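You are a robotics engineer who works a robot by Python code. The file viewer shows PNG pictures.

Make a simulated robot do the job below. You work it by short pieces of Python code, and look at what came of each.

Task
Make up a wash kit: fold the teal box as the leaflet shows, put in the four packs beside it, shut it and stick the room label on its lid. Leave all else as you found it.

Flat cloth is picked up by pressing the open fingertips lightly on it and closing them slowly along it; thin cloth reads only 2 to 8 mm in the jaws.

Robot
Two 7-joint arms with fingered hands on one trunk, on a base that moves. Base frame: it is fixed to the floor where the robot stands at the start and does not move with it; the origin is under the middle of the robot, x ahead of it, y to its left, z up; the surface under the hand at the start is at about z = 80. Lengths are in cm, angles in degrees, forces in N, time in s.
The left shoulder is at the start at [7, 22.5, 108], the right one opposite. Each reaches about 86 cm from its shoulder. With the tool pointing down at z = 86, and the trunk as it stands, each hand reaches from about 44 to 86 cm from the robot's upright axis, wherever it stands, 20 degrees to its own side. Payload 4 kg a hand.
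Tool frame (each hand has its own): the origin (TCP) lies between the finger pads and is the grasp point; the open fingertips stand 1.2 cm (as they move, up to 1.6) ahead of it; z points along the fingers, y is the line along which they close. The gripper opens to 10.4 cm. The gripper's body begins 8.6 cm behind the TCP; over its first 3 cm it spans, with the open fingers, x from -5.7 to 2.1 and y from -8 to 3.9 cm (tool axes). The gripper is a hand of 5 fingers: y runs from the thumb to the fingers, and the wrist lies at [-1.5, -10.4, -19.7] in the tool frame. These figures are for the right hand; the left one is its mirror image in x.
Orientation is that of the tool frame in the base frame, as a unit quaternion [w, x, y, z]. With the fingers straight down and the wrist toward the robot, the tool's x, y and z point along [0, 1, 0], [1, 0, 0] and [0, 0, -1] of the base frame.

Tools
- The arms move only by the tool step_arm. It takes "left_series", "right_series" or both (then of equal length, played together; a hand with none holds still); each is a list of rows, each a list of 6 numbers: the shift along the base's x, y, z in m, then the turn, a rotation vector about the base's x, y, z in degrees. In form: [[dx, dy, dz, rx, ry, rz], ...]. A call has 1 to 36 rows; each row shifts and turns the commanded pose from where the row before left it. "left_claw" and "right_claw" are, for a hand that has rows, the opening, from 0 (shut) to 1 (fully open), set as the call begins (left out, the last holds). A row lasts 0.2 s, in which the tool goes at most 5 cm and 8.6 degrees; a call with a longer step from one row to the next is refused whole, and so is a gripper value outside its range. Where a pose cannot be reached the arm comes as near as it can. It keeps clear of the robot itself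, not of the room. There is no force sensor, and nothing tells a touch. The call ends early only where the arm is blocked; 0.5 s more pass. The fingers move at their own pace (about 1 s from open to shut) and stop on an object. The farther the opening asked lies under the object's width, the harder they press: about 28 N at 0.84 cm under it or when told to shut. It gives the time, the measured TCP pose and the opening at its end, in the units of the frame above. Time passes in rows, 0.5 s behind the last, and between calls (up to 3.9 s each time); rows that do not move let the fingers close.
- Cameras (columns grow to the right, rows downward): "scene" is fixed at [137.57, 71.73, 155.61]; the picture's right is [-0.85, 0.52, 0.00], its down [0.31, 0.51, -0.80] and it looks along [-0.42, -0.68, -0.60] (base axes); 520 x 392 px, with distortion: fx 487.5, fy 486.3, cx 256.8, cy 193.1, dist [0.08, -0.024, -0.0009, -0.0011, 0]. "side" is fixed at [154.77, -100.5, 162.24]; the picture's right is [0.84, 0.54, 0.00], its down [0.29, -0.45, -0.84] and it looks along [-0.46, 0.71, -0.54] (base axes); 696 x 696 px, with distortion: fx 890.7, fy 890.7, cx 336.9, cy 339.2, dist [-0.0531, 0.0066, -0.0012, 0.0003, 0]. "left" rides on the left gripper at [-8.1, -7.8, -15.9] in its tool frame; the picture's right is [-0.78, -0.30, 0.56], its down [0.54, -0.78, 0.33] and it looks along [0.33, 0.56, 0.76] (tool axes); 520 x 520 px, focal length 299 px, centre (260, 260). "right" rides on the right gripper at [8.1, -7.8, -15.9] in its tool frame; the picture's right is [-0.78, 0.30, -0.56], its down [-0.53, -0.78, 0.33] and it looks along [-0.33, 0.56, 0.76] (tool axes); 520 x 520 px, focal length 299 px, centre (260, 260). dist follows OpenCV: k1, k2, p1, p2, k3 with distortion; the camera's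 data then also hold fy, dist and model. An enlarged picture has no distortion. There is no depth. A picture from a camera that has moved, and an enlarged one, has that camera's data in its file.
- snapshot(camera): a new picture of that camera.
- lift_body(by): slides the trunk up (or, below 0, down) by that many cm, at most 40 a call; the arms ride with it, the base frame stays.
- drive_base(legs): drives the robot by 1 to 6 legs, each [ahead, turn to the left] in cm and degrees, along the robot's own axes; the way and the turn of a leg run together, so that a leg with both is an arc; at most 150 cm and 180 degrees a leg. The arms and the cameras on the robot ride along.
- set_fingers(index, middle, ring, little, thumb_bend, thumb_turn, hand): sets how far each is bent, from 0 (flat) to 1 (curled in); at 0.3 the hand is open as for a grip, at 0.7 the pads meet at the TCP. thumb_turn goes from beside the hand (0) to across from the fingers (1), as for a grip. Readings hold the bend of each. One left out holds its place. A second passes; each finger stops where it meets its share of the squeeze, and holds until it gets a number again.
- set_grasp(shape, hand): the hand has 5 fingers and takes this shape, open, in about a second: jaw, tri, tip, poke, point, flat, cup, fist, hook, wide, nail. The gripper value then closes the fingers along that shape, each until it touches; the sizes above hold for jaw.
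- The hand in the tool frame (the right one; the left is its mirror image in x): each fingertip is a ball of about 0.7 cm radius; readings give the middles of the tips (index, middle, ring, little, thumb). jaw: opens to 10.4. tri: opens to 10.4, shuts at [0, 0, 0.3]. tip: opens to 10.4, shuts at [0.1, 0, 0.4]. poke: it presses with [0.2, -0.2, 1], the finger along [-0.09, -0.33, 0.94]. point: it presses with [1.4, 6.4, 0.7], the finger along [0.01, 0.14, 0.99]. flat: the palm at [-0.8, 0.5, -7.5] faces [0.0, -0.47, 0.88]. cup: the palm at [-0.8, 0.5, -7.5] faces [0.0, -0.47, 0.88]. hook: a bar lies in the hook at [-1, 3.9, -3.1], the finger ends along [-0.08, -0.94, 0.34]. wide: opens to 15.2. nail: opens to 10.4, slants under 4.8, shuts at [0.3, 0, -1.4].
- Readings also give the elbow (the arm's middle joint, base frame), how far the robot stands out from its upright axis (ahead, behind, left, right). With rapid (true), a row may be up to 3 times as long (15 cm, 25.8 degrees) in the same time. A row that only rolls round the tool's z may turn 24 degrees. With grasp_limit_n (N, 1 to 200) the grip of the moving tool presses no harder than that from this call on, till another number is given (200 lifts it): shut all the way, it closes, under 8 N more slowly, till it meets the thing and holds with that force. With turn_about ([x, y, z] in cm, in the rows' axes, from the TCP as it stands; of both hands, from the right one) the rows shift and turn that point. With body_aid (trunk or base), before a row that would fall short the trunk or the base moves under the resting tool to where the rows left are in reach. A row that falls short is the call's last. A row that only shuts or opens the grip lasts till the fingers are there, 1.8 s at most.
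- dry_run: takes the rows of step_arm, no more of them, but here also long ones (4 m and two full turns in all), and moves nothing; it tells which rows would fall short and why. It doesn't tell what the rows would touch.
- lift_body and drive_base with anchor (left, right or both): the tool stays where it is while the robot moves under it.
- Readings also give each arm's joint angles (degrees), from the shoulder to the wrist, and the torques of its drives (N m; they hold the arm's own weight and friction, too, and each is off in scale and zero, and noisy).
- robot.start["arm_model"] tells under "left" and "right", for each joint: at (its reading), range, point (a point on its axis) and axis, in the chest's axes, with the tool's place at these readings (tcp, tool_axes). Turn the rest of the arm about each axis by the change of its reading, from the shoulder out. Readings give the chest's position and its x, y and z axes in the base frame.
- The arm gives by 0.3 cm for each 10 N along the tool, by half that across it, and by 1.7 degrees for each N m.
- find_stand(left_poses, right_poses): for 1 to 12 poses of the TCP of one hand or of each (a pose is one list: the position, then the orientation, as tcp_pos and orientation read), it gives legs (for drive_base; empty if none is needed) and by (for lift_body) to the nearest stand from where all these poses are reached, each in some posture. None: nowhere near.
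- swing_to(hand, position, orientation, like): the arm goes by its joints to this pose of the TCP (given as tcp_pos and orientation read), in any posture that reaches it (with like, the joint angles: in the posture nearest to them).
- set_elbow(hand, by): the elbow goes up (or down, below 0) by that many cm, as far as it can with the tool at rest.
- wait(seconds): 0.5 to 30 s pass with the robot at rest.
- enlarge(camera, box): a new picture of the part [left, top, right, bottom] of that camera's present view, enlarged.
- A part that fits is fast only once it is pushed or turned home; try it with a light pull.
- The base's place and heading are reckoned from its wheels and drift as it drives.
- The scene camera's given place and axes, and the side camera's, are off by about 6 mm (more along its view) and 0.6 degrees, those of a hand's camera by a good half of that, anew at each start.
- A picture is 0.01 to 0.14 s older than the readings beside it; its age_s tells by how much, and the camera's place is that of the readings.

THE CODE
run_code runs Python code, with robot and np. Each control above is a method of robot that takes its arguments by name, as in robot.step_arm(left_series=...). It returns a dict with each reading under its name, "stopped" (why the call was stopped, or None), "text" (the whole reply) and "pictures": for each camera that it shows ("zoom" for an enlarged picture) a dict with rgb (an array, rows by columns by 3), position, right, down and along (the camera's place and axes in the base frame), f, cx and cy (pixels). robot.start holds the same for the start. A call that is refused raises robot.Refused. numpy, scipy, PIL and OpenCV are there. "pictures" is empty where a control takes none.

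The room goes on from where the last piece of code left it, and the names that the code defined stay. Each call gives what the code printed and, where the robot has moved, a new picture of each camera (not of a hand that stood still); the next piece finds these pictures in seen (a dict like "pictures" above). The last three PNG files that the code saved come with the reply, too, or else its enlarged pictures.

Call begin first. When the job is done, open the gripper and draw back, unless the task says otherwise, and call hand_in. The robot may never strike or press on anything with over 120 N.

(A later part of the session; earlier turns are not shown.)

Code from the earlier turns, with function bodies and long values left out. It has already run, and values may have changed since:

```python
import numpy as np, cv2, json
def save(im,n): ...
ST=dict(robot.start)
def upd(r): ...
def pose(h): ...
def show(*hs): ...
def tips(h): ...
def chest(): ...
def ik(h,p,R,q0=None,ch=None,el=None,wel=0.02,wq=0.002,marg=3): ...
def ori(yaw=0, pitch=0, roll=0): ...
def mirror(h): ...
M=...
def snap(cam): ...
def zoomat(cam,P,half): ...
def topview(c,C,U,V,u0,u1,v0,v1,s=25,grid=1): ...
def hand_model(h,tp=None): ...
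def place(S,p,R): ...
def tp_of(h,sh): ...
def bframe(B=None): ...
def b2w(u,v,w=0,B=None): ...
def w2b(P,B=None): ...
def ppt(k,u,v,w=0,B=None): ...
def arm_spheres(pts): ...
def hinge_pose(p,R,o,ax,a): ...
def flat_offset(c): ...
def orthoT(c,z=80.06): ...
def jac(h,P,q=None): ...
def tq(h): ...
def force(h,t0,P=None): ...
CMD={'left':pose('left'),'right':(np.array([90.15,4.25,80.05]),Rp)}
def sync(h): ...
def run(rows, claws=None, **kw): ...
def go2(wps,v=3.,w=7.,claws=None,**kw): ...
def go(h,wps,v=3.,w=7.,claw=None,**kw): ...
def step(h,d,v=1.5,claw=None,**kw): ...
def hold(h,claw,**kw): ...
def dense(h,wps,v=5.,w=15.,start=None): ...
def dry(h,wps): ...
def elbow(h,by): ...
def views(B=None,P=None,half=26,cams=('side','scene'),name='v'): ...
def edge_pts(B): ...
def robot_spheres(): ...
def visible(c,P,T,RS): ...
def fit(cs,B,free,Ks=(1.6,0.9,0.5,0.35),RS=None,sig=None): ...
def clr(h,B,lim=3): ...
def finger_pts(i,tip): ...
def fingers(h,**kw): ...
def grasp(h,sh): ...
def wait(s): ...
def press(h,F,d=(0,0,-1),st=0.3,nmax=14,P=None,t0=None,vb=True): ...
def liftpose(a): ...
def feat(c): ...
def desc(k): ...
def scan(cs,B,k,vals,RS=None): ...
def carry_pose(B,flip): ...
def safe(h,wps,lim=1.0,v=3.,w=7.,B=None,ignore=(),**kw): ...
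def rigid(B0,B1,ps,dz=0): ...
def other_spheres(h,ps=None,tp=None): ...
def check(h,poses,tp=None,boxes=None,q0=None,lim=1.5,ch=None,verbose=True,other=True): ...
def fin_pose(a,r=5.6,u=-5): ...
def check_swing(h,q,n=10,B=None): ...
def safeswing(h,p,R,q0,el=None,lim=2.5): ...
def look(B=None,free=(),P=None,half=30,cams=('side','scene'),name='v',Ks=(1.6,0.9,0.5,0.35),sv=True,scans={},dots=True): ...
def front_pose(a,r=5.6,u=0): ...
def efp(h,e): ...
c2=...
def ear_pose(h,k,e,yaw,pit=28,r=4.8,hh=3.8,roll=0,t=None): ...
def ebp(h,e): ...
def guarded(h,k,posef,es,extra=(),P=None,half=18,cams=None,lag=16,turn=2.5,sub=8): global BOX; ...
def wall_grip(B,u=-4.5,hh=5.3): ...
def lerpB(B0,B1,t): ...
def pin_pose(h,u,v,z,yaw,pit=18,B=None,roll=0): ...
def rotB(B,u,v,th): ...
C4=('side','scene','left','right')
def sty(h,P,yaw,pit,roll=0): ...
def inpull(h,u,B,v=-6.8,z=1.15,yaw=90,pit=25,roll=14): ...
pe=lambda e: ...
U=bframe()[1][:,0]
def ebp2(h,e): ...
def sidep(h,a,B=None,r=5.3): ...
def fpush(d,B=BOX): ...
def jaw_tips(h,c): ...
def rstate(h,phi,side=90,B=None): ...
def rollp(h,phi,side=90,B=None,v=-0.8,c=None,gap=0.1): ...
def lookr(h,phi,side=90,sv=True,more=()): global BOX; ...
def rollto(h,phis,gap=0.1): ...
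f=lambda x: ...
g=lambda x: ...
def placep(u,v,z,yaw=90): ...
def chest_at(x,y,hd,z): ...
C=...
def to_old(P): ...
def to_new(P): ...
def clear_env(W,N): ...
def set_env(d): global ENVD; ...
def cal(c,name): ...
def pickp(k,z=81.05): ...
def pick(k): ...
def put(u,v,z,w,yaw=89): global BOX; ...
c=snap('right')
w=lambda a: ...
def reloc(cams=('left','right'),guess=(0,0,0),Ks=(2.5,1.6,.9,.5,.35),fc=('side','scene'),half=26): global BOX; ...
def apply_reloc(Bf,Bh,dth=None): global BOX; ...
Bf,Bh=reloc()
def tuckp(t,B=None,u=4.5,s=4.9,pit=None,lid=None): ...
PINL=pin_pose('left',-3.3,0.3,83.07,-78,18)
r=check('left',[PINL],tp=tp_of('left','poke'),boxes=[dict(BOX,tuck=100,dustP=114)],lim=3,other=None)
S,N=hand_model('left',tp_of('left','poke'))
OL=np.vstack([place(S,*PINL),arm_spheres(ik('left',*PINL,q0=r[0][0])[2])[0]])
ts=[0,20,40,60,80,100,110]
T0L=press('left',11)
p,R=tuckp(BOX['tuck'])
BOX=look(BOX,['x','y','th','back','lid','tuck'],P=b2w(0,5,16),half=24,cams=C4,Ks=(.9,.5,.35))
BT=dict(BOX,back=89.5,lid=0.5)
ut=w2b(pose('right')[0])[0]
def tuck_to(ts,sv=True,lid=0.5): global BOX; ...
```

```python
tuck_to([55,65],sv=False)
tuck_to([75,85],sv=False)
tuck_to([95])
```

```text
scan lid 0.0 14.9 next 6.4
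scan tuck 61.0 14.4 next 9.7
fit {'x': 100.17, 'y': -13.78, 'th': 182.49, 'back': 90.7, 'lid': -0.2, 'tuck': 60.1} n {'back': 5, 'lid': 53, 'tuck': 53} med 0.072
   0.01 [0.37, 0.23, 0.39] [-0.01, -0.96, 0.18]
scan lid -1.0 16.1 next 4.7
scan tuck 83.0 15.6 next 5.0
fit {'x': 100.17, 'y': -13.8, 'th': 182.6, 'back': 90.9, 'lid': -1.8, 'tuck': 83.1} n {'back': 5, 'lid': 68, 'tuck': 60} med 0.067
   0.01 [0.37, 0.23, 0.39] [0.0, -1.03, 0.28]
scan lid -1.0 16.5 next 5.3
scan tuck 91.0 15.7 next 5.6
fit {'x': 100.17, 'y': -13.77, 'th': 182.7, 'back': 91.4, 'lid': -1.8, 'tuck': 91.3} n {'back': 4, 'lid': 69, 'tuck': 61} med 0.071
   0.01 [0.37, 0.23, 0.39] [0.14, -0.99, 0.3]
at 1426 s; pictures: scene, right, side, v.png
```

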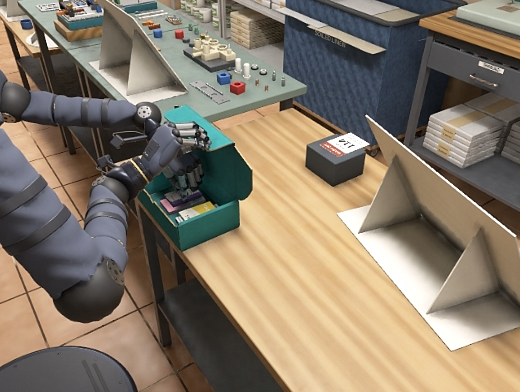

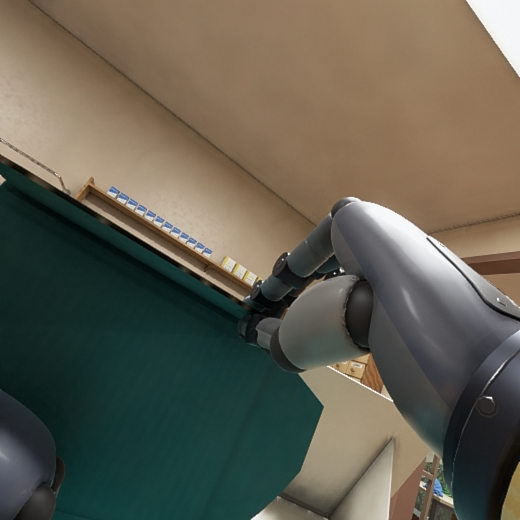

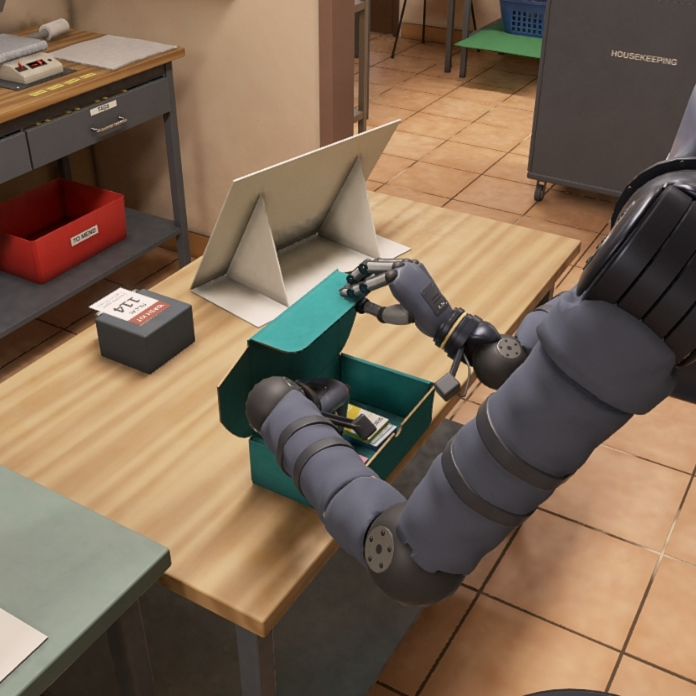

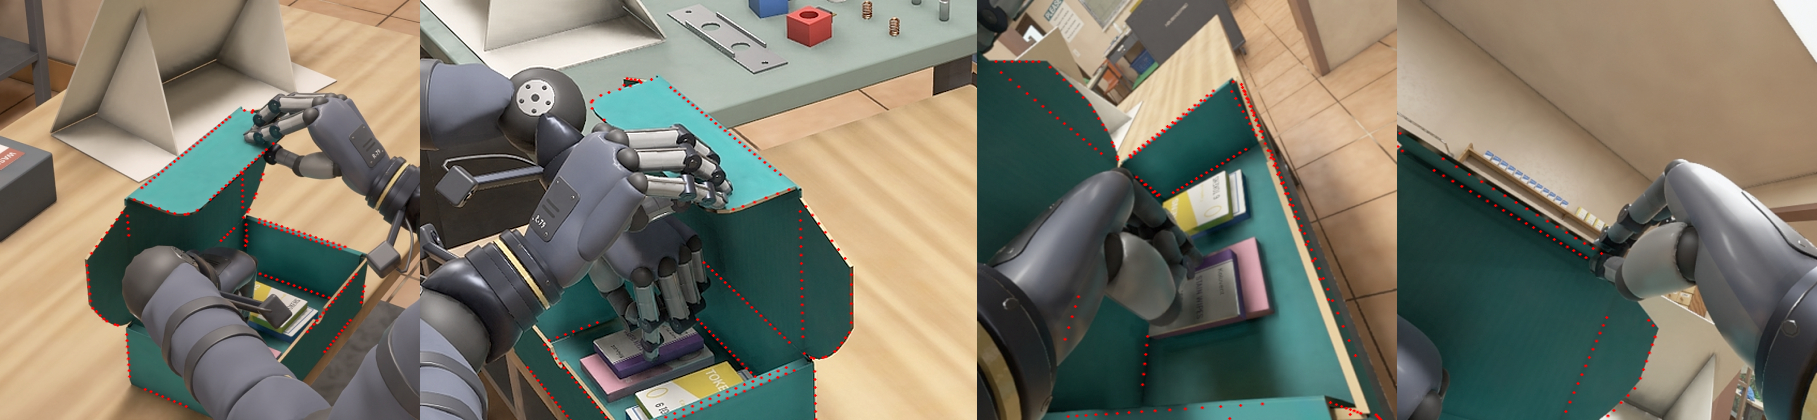

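```python
tuck_to([103],sv=False)
wait(18)
go('right',[tuckp(t,BT,u=ut) for t in (95,87,79)],v=0.7,w=4)
hold('right',0.35,grasp_limit_n=200)
p,R=CMD['right']; go('right',[(p-R[:,2]*5,R)],v=1.5)
BOX=look(dict(BOX,tuck=76),['x','y','th','back','lid','tuck'],P=b2w(0,5,16),half=22,cams=C4,scans={'lid':(-14,16),'tuck':(50,100)},Ks=(1.2,.7,.35))
```

```text
scan lid -3.0 17.3 next 4.5
scan tuck 103.0 14.1 next 4.1
fit {'x': 100.16, 'y': -13.76, 'th': 182.6, 'back': 91.6, 'lid': -2.4, 'tuck': 98.9} n {'back': 1, 'lid': 69, 'tuck': 64} med 0.068
   0.01 [0.38, 0.26, 0.42] [0.06, -1.06, 0.37]
scan lid -3.0 17.1 next 4.5
scan tuck 78.0 16.1 next 3.5
fit {'x': 100.14, 'y': -13.63, 'th': 183.0, 'back': 90.9, 'lid': -2.4, 'tuck': 78.8} n {'back': 9, 'lid': 72, 'tuck': 70} med 0.062
at 1449 s; pictures: scene, right, left, side, v.png
```

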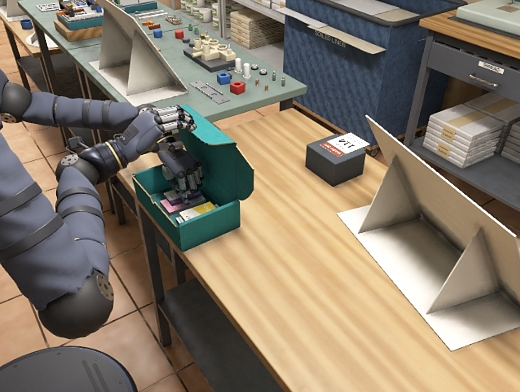

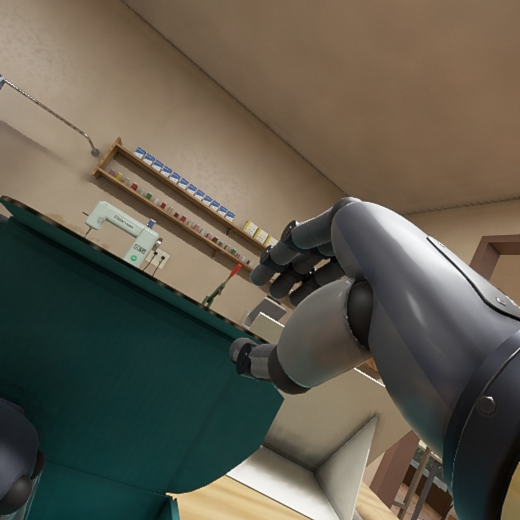

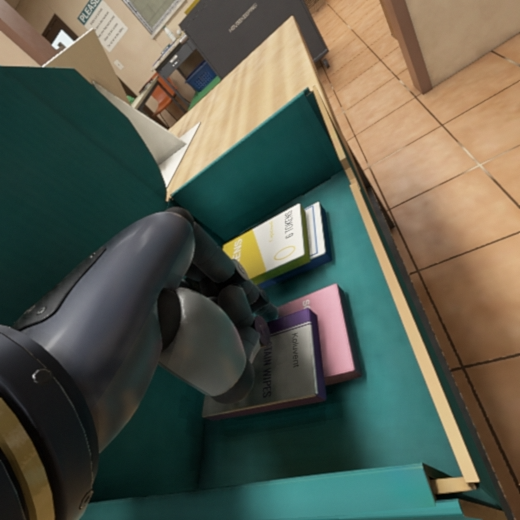

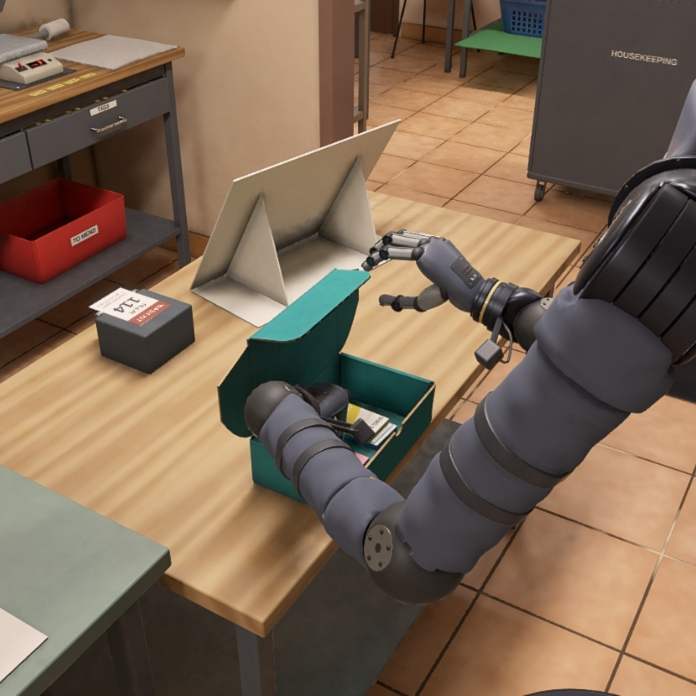

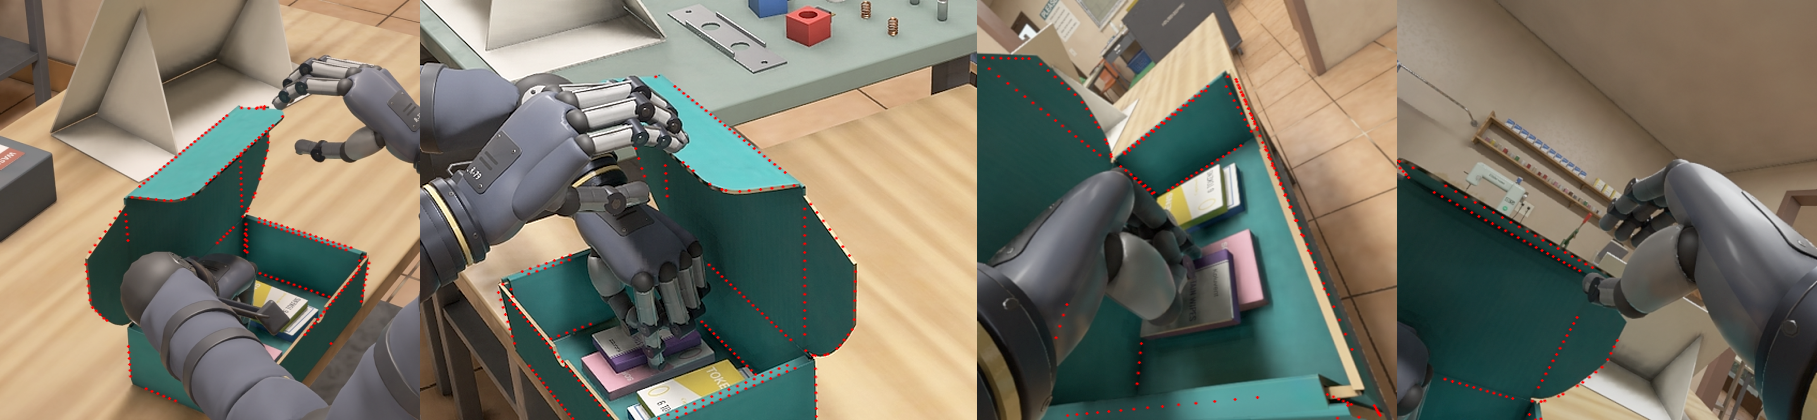

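```python
show(); print(force('left',T0L),tips('left')[0],ST['left_fingertips'][0],ST['chest position'])
def dustp(h,e,B=None,lid=None,s=5.5):
    m=mirror(h); k='dustM' if h=='left' else 'dustP'; B=dict(B or BOX,**{k:e}); I=lambda xs,ys: float(np.interp(e,xs,ys))
    if lid is not None: B['lid']=lid
    return sty(h,ppt(k,-m*(11+s),23.0,-0.85,B),-m*I([0,50,115],[80,78,72])+B['th']-180,I([0,60],[42,38]))
es=[-22,0,25,50,75,100,116]
for z in (132,122):
    ch=(np.array([*ST['chest position'][:2],z]),chest()[1]); print(z)
    res=check('right',[dustp('right',e) for e in es],tp=tp_of('right','point'),boxes=[dict(BOX,dustP=max(e,0)) for e in es],lim=2,ch=ch,q0=[30,25,-15,60,110,-90,-90])
```

```text
left [ 99.54 -15.32  82.36] z [-0.05  0.27 -0.96] y [-0.2   0.94  0.27] w 0.0 J [24.6, 15.9, -41.9, 74.5, 74.9, -53.8, -66.0] el [128.13, -45.7, 103.2]
right [101.7   -7.96 105.69] z [-0.9  -0.04 -0.43] y [-0.43 -0.02  0.9 ] w 3.7 J [12.6, 33.9, -68.7, 122.7, -76.9, -72.6, 89.0] el [132.57, 24.4, 104.03]
[-0.45  0.43  0.05] [ 99.81 -15.18  82.04] [-0.29, -0.01, 0.33] [148.25, -14.24, 131.75]
132
0 [87.9  6.4 91. ] ik 0.1 [  52   22  -18   10  106  -94 -119] el [114.  18. 114.] {'dustP': (1.81, 'index2')}
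1 [89.9  7.2 91.1] ik 0.0 [  40   26  -15   30  109  -92 -110] el [119.  21. 110.] {'dustP': (-0.05, 'index3')}
2 [92.4  7.3 91.3] ik 0.0 [  30   29  -13   48  110  -87 -102] el [123.  23. 108.] {'dustP': (0.05, 'index3')}
3 [94.7  6.4 91.5] ik 0.0 [ 23  31 -12  60 110 -82 -97] el [127.  24. 107.] {'dustP': (0.05, 'index3')}
4 [96.4  4.6 91.6] ik 0.0 [ 16  32 -10  71 109 -77 -92] el [130.  24. 105.] {'dustP': (0.05, 'index3')}
5 [97.2  2.3 91.6] ik 0.0 [ 12  31 -10  77 107 -71 -89] el [131.  24. 105.] {'dustP': (0.05, 'index3')}
6 [97.1  0.7 91.6] ik 0.0 [ 12  30 -11  79 106 -68 -87] el [132.  23. 104.] {'dustP': (0.05, 'index3')}
122
0 [87.9  6.4 91. ] ik 0.0 [ 39  29 -12  51 109 -90 -91] el [120.  23. 101.] {'dustP': (1.81, 'index2')}
1 [89.9  7.2 91.1] ik 0.0 [ 35  31 -11  57 111 -89 -89] el [122.  24. 100.] {'dustP': (-0.05, 'index3')}
2 [92.4  7.3 91.3] ik 0.0 [ 28  34  -9  68 111 -86 -84] el [125.  25.  99.] {'dustP': (0.05, 'index3')}
3 [94.7  6.4 91.5] ik 0.0 [ 22  36  -7  77 110 -82 -80] el [127.  26.  98.] {'dustP': (0.05, 'index3')}
4 [96.4  4.6 91.6] ik 0.0 [ 17  36  -6  86 109 -77 -76] el [130.  27.  97.] {'dustP': (0.05, 'index3')}
5 [97.2  2.3 91.6] ik 0.0 [ 14  35  -6  92 106 -72 -72] el [131.  26.  96.] {'dustP': (0.05, 'index3')}
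6 [97.1  0.7 91.6] ik 0.0 [ 13  34  -7  94 104 -69 -70] el [131.  26.  96.] {'dustP': (0.05, 'index3')}
at 1449 s; pictures: none, as the robot has not moved
```

```python
step('left',[0,0,3],v=1)
p,R=CMD['right']
safe('right',[(p+[3,6,0],ori(15,55)),(np.array([106,12,103.]),ori(55,40))],lim=0.8); show('right')
grasp('right','point')
upd(robot.lift_body(by=-9,anchor='both')); sync('left'); sync('right'); show()
BOX=look(BOX,['x','y','th','back','lid','tuck'],P=b2w(0,5,12),half=24,cams=C4,Ks=(.9,.5,.35),sv=False)
C,M=bframe(); c=snap('left'); c2=zoomat('scene',b2w(0,0,2),14)
save(np.hstack([topview(x,C+[0,0,2.35],M[:,0],M[:,1],-12,12,-8,8,s=35) for x in (c,c2)]),'z')
```

```text
BAD (7, [106.0, 12.0, 103.0], 2.5, {})
Traceback (most recent call last):
  File "code171", line 4, in <module>
    safe('right',[(p+[3,6,0],ori(15,55)),(np.array([106,12,103.]),ori(55,40))],lim=0.8); show('right')
    ~~~~^^^^^^^^^^^^^^^^^^^^^^^^^^^^^^^^^^^^^^^^^^^^^^^^^^^^^^^^^^^^^^^^^^^^^^^^^^^^^^^
  File "code50", line 10, in safe
    raise Short('unsafe path')
Short: unsafe path
at 1450 s; pictures: scene, left, side
```

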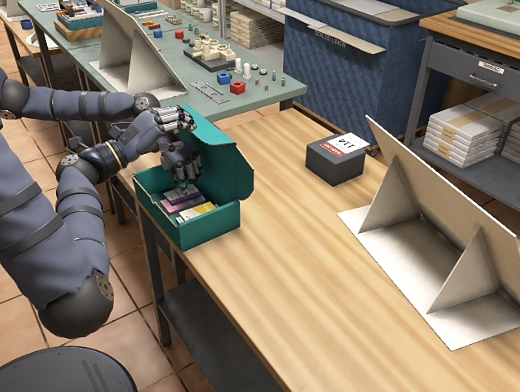

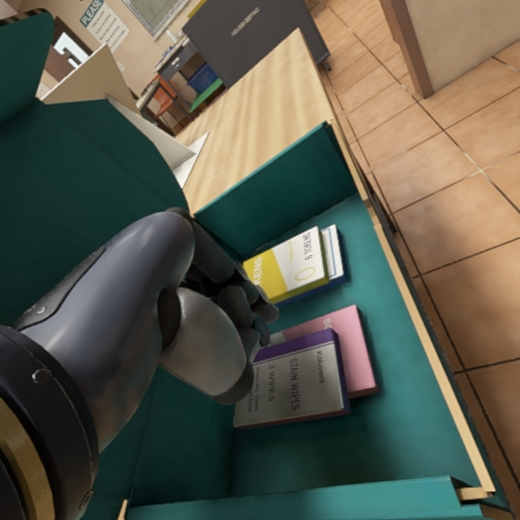

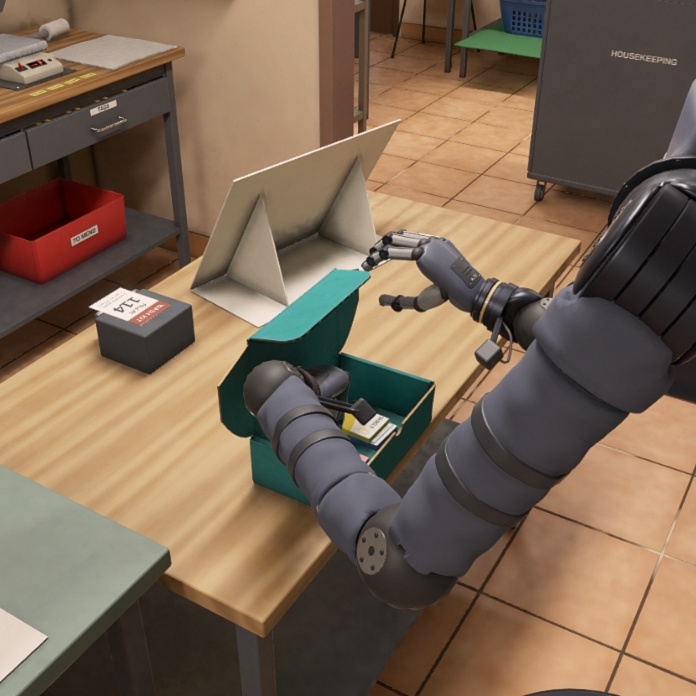

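```python
p,R=CMD['right']
wps=[(p+[1.5,5,1],ori(8,45)),(np.array([102,6,106.]),ori(15,15)),(np.array([101,12,102.]),ori(60,15)),(np.array([100,14,97.]),ori(72,35))]
dry('right',wps)
safe('right',wps,lim=0.8); show('right')
grasp('right','point')
upd(robot.lift_body(by=-9,anchor='both')); sync('left'); sync('right'); show()
BOX=look(BOX,['x','y','th','back','lid','tuck'],P=b2w(0,5,12),half=24,cams=C4,Ks=(.9,.5,.35),sv=False)
C,M=bframe(); c=snap('left'); c2=zoomat('scene',b2w(0,0,2),14)
save(np.hstack([topview(x,C+[0,0,2.35],M[:,0],M[:,1],-12,12,-8,8,s=35) for x in (c,c2)]),'z')
```

```text
['right hand would fall short: row 2 (row 2: joint 4 at its end (1 is at the shoulder); short by 5.8 cm and 19.0 degrees; another posture of the arm reaches the last pose; with body_aid the robot looks for a place from which the rows are in reach)']
BAD (3, [103.0, -0.9, 106.5], 1.5, {})
BAD (4, [102.6, 1.4, 106.4], 1.9, {})
BAD (5, [102.3, 3.7, 106.2], 1.1, {})
Traceback (most recent call last):
  File "code172", line 5, in <module>
    safe('right',wps,lim=0.8); show('right')
    ~~~~^^^^^^^^^^^^^^^^^^^^^
  File "code50", line 10, in safe
    raise Short('unsafe path')
Short: unsafe path
at 1450 s; pictures: scene, side
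```

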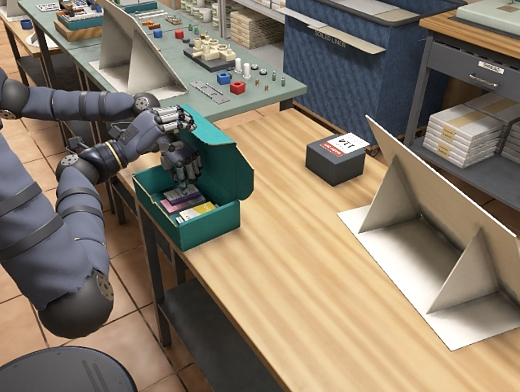

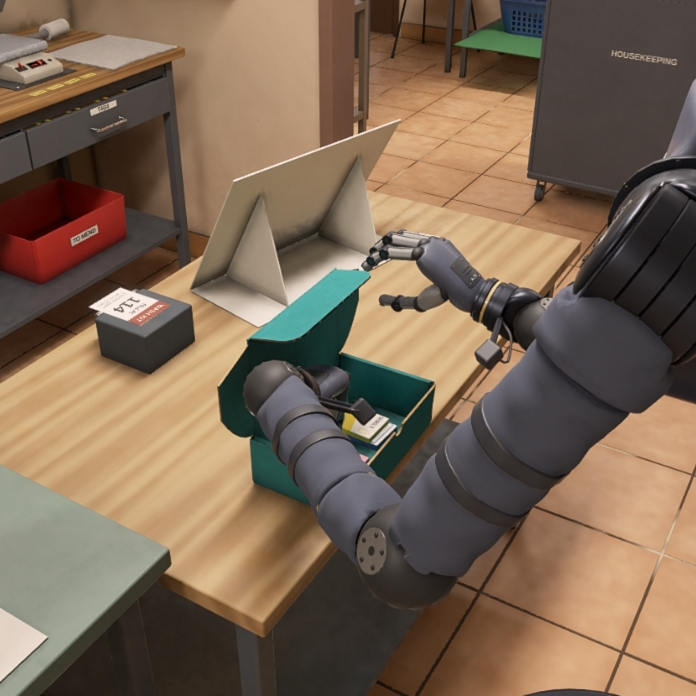

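```python
p,R=CMD['right']
wps=[(p+[-0.5,0,3.5],ori(3,60)),(np.array([96,-5,110.]),ori(5,35)),(np.array([93,2,109.]),ori(20,10)),(np.array([94,12,106.]),ori(60,10)),(np.array([96,16,98.]),ori(72,32))]
dry('right',wps)
safe('right',wps,lim=0.8); show('right')
grasp('right','point')
upd(robot.lift_body(by=-9,anchor='both')); sync('left'); sync('right'); show()
BOX=look(BOX,['x','y','th','back','lid','tuck'],P=b2w(0,5,12),half=24,cams=C4,Ks=(.9,.5,.35),sv=False)
C,M=bframe(); c=snap('left'); c2=zoomat('scene',b2w(0,0,2),14)
save(np.hstack([topview(x,C+[0,0,2.35],M[:,0],M[:,1],-12,12,-8,8,s=35) for x in (c,c2)]),'z')
```

```text
['every row is in reach']
right [95.98 16.27 97.92] z [-0.16 -0.5  -0.85] y [-0.27 -0.81  0.53] w 3.7 J [19.1, 57.7, -24.4, 75.9, 131.6, -67.0, -90.8] el [131.26, 35.06, 114.66]
left [ 99.6  -15.31  85.43] z [-0.05  0.27 -0.96] y [-0.2   0.94  0.27] w 0.0 J [29.2, 20.8, -40.5, 93.5, 70.6, -63.0, -45.9] el [126.42, -48.22, 96.29]
right [95.97 16.21 98.16] z [-0.17 -0.5  -0.85] y [-0.27 -0.8   0.53] w 0.0 J [22.0, 65.2, -21.9, 85.2, 133.9, -66.2, -80.1] el [131.52, 36.63, 110.2]
fit {'x': 100.18, 'y': -13.69, 'th': 182.99, 'back': 90.6, 'lid': -1.7, 'tuck': 78.2} n {'back': 8, 'lid': 74, 'tuck': 121} med 0.06
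at 1458 s; pictures: scene, right, side, z.png
```

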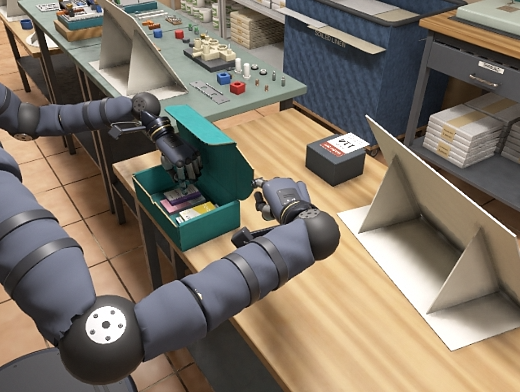

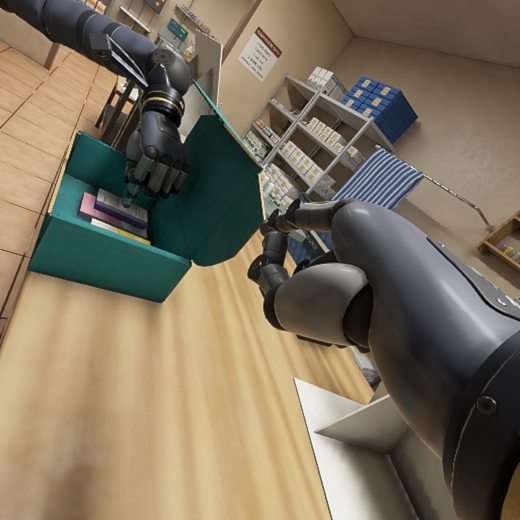

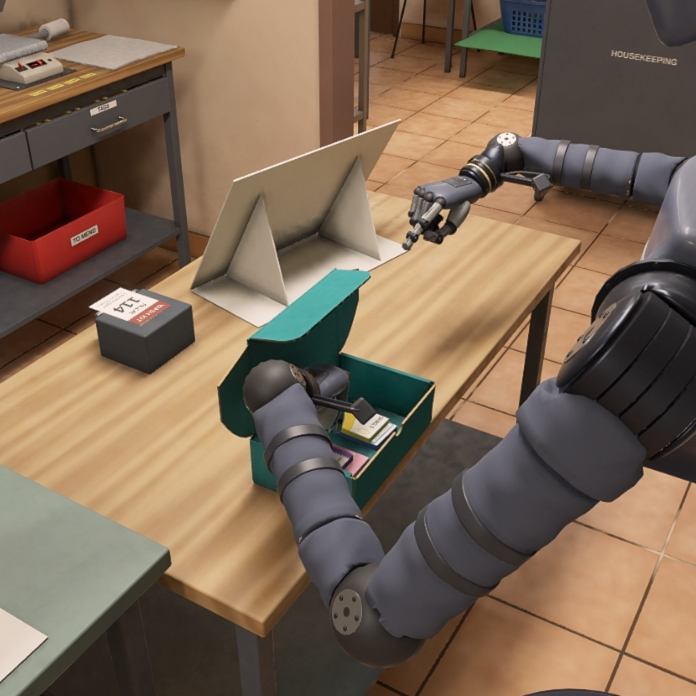

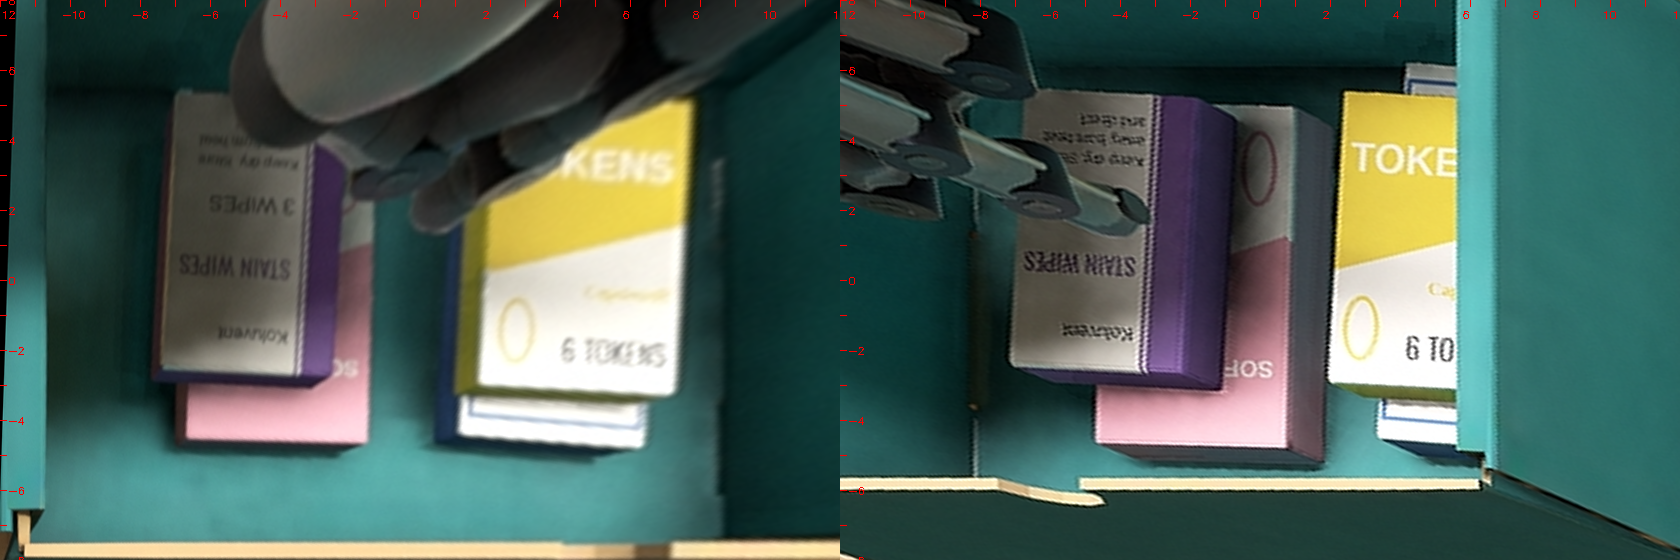

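```python
pp=lambda z,u=4.4: pin_pose('left',u,0.3,z,-78,20)
r=check('left',[pp(83.15)],boxes=[dict(BOX,dustP=116)],lim=2.5)
safe('left',[pp(86),pp(84.3)],lim=0.8)
go('left',[pp(83.65)],v=1)
T0L=press('left',10)
elbow('right',-8)
BOX=look(BOX,['x','y','th','back','lid','tuck'],P=b2w(0,5,12),half=24,cams=C4,Ks=(.9,.5,.35),sv=False)
p,R=dustp('right',-22); U=bframe()[1][:,0]
safe('right',[(p+U*4+[0,0,1],R),(p,R)],lim=0.8); show('right')
def dust_to(h,es,sv=True,lid=None):
    global BOX
    k='dustM' if h=='left' else 'dustP'
    go(h,[dustp(h,e,lid=lid) for e in es],v=0.8,w=4); e=es[-1]
    BOX=look(dict(BOX,**{k:max(e-8,0)}),['x','y','th','back','lid','tuck',k],P=b2w(-mirror(h)*7,4,14),half=20,cams=C4,scans={'lid':(-12,26),k:(e-36,e+10)},Ks=(1.2,.7,.35),sv=sv)
dust_to('right',[-5,10,25])
```

```text
0 [99.5 -9.4 83.4] ik 0.0 [ 28  14 -43  88  68 -57 -49] el [126. -44.  95.] {'base': (2.29, 'index3'), 'back': (2.29, 'little1'), 'lid': (1.71, 'palm'), 'tuck': (1.53, 'arm')}
BAD (0, [99.5, -12.4, 85.8], 0.0, {'tuck': (0.63, 'cuff')})
BAD (1, [99.5, -9.4, 86.3], 0.0, {'tuck': (-0.63, 'arm')})
BAD (2, [99.5, -9.4, 84.6], 0.0, {'tuck': (0.58, 'arm')})
Traceback (most recent call last):
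  File "code174", line 4, in <module>
    safe('left',[pp(86),pp(84.3)],lim=0.8)
    ~~~~^^^^^^^^^^^^^^^^^^^^^^^^^^^^^^^^^^
  File "code50", line 10, in safe
    raise Short('unsafe path')
Short: unsafe path
at 1458 s; pictures: none, as the robot has not moved
```

```python
pp=lambda z,u=4.4: pin_pose('left',u,-0.8,z,-73,21)
r=check('left',[pp(84.6,0),pp(84.6),pp(83.15)],boxes=[dict(BOX,dustP=116)]*3,lim=2.8)
safe('left',[pp(84.7,-1.5),pp(84.4)],lim=0.8)
go('left',[pp(83.65)],v=1)
T0L=press('left',10)
elbow('right',-8)
BOX=look(BOX,['x','y','th','back','lid','tuck'],P=b2w(0,5,12),half=24,cams=C4,Ks=(.9,.5,.35),sv=False)
p,R=dustp('right',-22); U=bframe()[1][:,0]
safe('right',[(p+U*4+[0,0,1],R),(p,R)],lim=0.8); show('right')
def dust_to(h,es,sv=True,lid=None):
    global BOX
    k='dustM' if h=='left' else 'dustP'
    go(h,[dustp(h,e,lid=lid) for e in es],v=0.8,w=4); e=es[-1]
    BOX=look(dict(BOX,**{k:max(e-8,0)}),['x','y','th','back','lid','tuck',k],P=b2w(-mirror(h)*7,4,14),half=20,cams=C4,scans={'lid':(-12,26),k:(e-36,e+10)},Ks=(1.2,.7,.35),sv=sv)
dust_to('right',[-5,10,25])
```

```text
0 [100.8 -13.8  84.9] ik 0.0 [ 23  21 -39  98  67 -56 -43] el [129. -48.  95.] {}
1 [100.6  -9.4  84.9] ik 0.0 [ 25  15 -42  95  62 -55 -40] el [128. -45.  94.] {'tuck': (2.18, 'arm')}
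2 [100.6  -9.4  83.4] ik 0.0 [ 24  15 -42  93  62 -54 -42] el [128. -45.  94.] {'table': (2.52, 'index3'), 'base': (2.29, 'index3')}
0 tip [100.74  -9.35  83.07] F [-0.3  0.6  0.5]
1 tip [100.69  -9.39  82.98] F [ 0.9 -0.5  5.9]
2 tip [100.77  -9.34  83.02] F [ 0.6 -1.1 10.3]
fit {'x': 100.16, 'y': -13.72, 'th': 182.8, 'back': 91.0, 'lid': -2.4, 'tuck': 79.2} n {'back': 0, 'lid': 72, 'tuck': 109} med 0.067
right [87.97  6.16 90.95] z [-0.09 -0.66 -0.74] y [-0.09 -0.74  0.67] w 0.0 J [38.8, 28.8, -12.0, 49.7, 108.8, -89.4, -92.1] el [119.67, 22.42, 101.26]
scan lid 5.0 17.9 next 5.7
scan dustP 15.0 21.3 next 7.5
fit {'x': 100.17, 'y': -13.64, 'th': 182.92, 'back': 92.4, 'lid': 3.2, 'tuck': 79.4, 'dustP': 13.8} n {'back': 1, 'lid': 72, 'tuck': 95, 'dustP': 65} med 0.054
at 1468 s; pictures: scene, right, left, side, v.png
```

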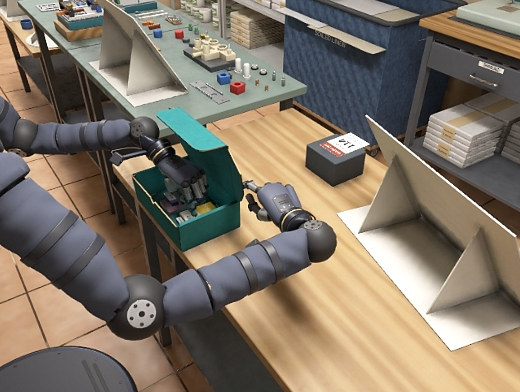

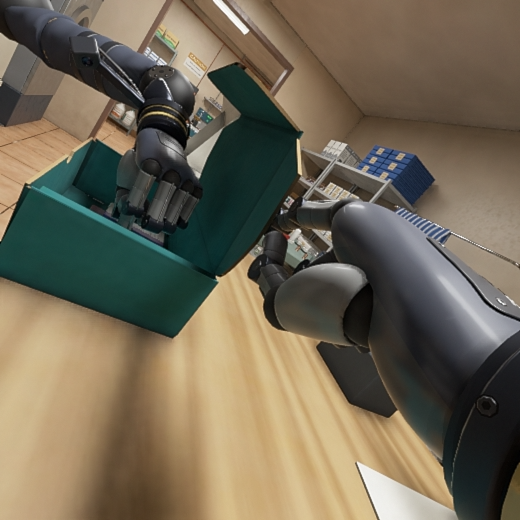

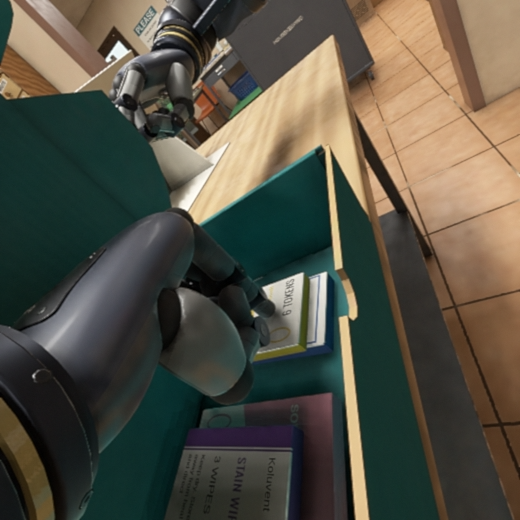

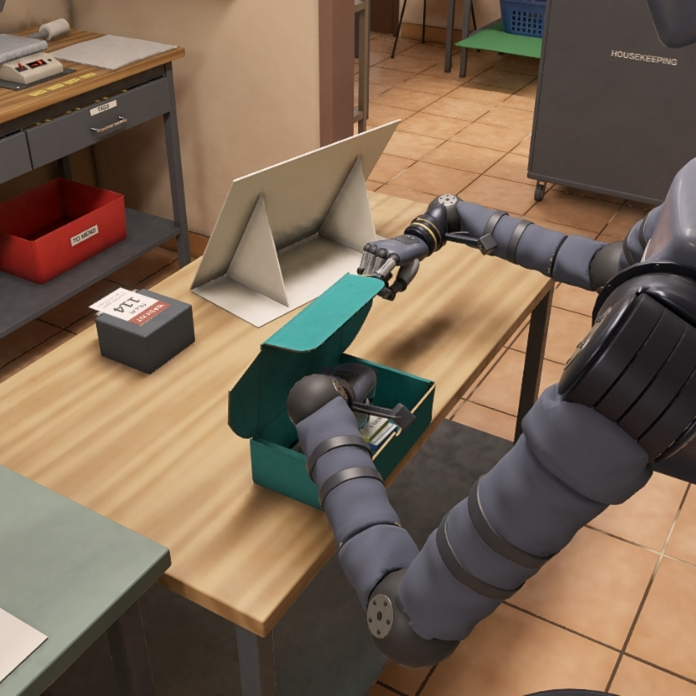

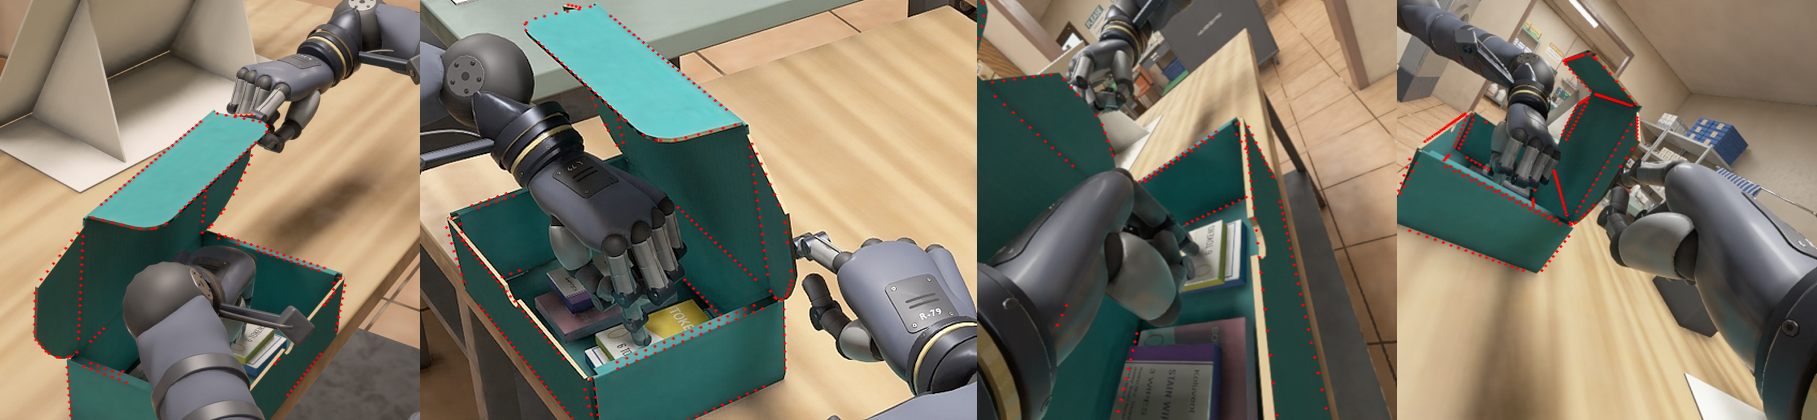

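```python
dust_to('right',[25,38],sv=False)
dust_to('right',[42,54],sv=False)
dust_to('right',[60,72])
print(force('left',T0L),tips('left')[0])
```

```text
scan lid 10.0 18.8 next 4.2
scan dustP 30.0 19.7 next 7.0
fit {'x': 100.26, 'y': -13.64, 'th': 182.79, 'back': 93.7, 'lid': 8.2, 'tuck': 81.1, 'dustP': 28.7} n {'back': 0, 'lid': 71, 'tuck': 94, 'dustP': 69} med 0.061
scan lid 10.0 17.7 next 4.6
scan dustP 52.0 21.3 next 10.6
fit {'x': 100.28, 'y': -13.66, 'th': 182.67, 'back': 95.1, 'lid': 7.5, 'tuck': 81.4, 'dustP': 51.9} n {'back': 0, 'lid': 100, 'tuck': 93, 'dustP': 66} med 0.068
scan lid -3.0 17.5 next 5.4
scan dustP 78.0 21.4 next 17.1
fit {'x': 100.26, 'y': -13.65, 'th': 182.52, 'back': 92.4, 'lid': 1.7, 'tuck': 79.5, 'dustP': 76.9} n {'back': 0, 'lid': 103, 'tuck': 110, 'dustP': 57} med 0.054
[ 1.52 -0.79  8.75] [100.74  -8.89  82.92]
at 1472 s; pictures: scene, right, side, v.png
```

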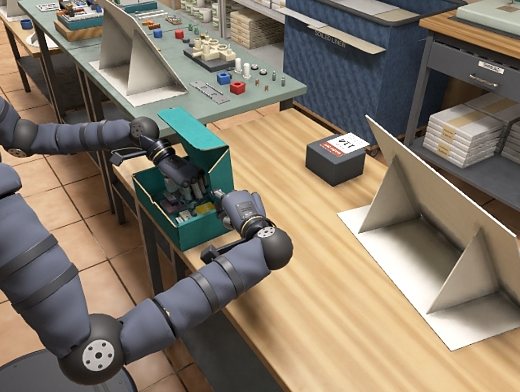

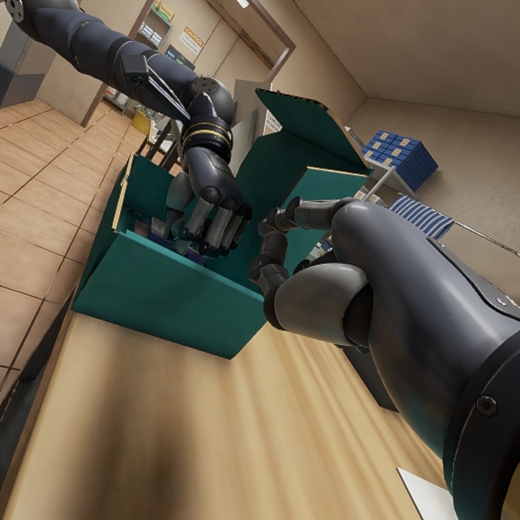

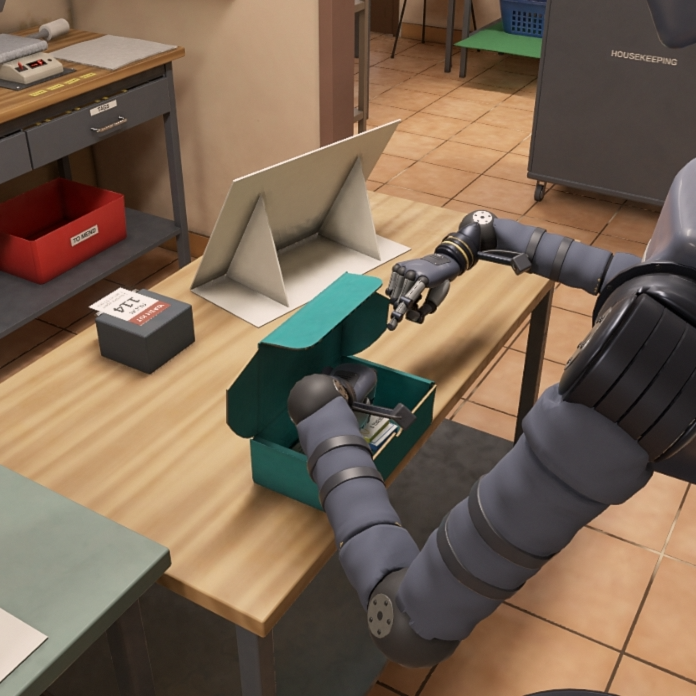

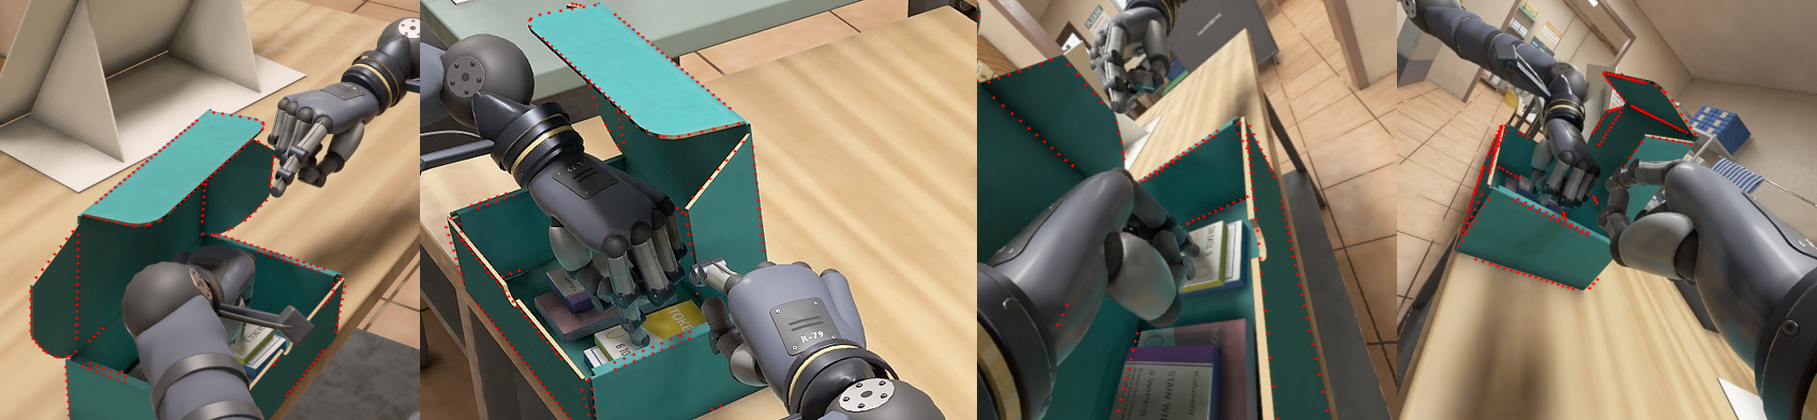

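```python
wait(10)
Bq=dict(BOX,back=90.5,lid=3)
p,R=CMD['right']; M=bframe()[1]
go('right',[(p+M[:,0]*1.5+M[:,1]*0.6,R),dustp('right',40,Bq,s=5.6),dustp('right',30,Bq,s=5.0)],v=1,w=4)
BOX=look(dict(Bq,dustP=52),['x','y','th','back','lid','tuck','dustP'],P=b2w(7,4,14),half=20,cams=C4,scans={'lid':(-12,16),'dustP':(30,80)},Ks=(1.2,.7,.35))
```

```text
scan lid -7.0 4.4 next 2.0
scan dustP 30.0 6.8 next 2.8
fit {'x': 100.19, 'y': -13.68, 'th': 182.74, 'back': 84.3, 'lid': 3.1, 'tuck': 73.0, 'dustP': 30.3} n {'back': 6, 'lid': 54, 'tuck': 29, 'dustP': 27} med 0.067
at 1484 s; pictures: scene, right, side, v.png
```

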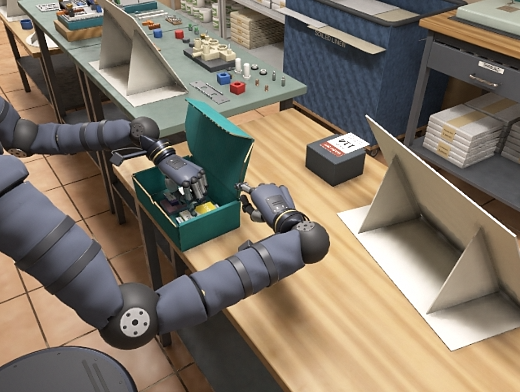

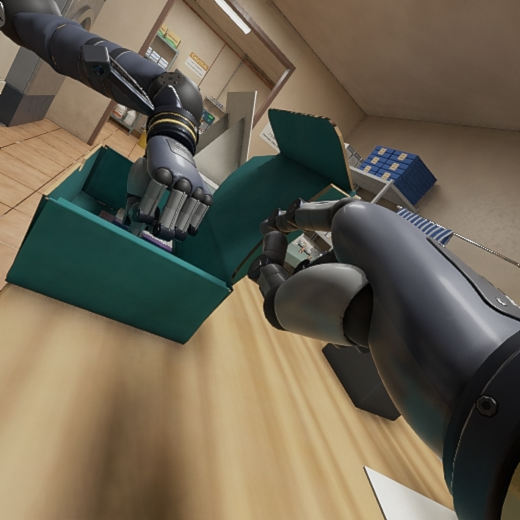

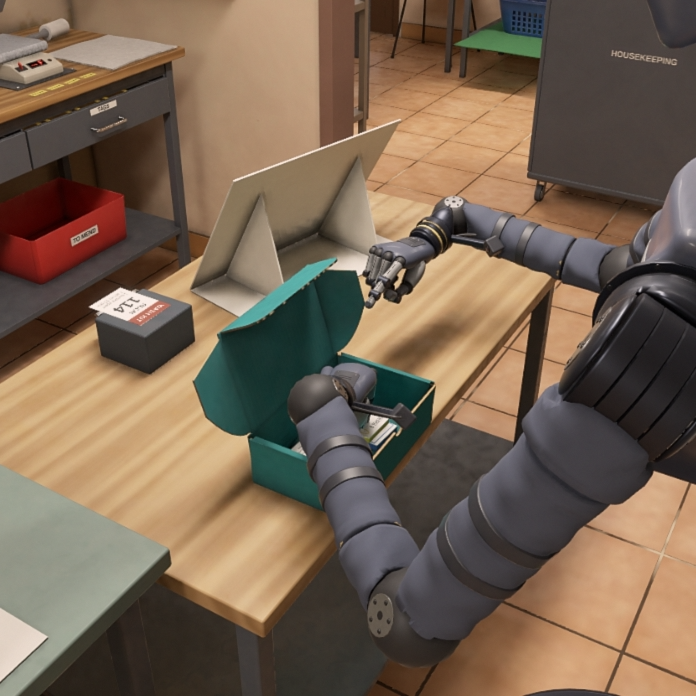

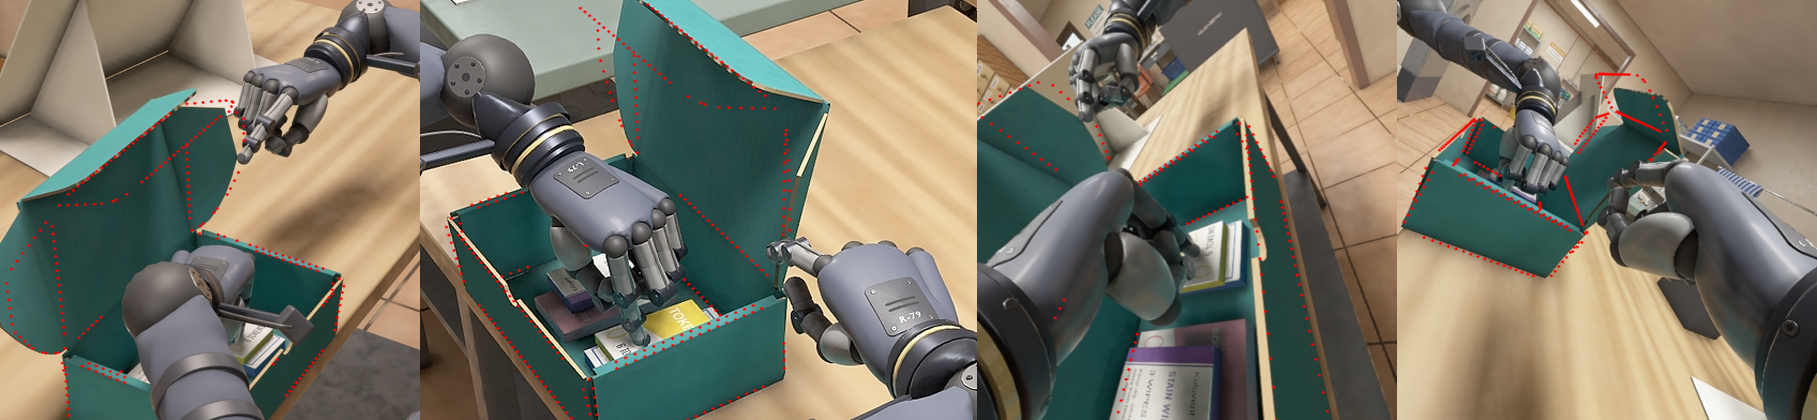

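```python
Bq=dict(BOX,back=86,lid=-15,tuck=79,dustP=50)
B=look(Bq,['back','lid','tuck','dustP'],P=b2w(3,8,14),half=24,cams=C4,scans={'lid':(-34,4),'dustP':(10,80)},Ks=(1.6,1.0,.6,.35),sv=False)
p,R=CMD['right']; M=bframe()[1]
go('right',[(p-M[:,1]*2.5+M[:,0]*0.5,R),(p-M[:,1]*3+M[:,0]*4,R)],v=1)
BOX=look(B,['x','y','th','back','lid','tuck','dustP'],P=b2w(3,8,14),half=24,cams=C4,scans={'lid':(-34,4),'dustP':(10,80)},Ks=(1.6,1.0,.6,.35))
```

```text
scan lid -13.0 19.2 next 5.4
scan dustP 46.0 20.6 next 14.6
fit {'back': 85.2, 'lid': -11.7, 'tuck': 77.3, 'dustP': 45.4} n {'back': 3, 'lid': 107, 'tuck': 109, 'dustP': 49} med 0.07
scan lid -2.0 18.4 next 5.2
scan dustP 50.0 21.3 next 17.1
fit {'x': 100.2, 'y': -13.66, 'th': 183.03, 'back': 85.5, 'lid': -2.8, 'tuck': 78.4, 'dustP': 49.1} n {'back': 0, 'lid': 111, 'tuck': 107, 'dustP': 64} med 0.059
at 1486 s; pictures: scene, right, side, v.png
```

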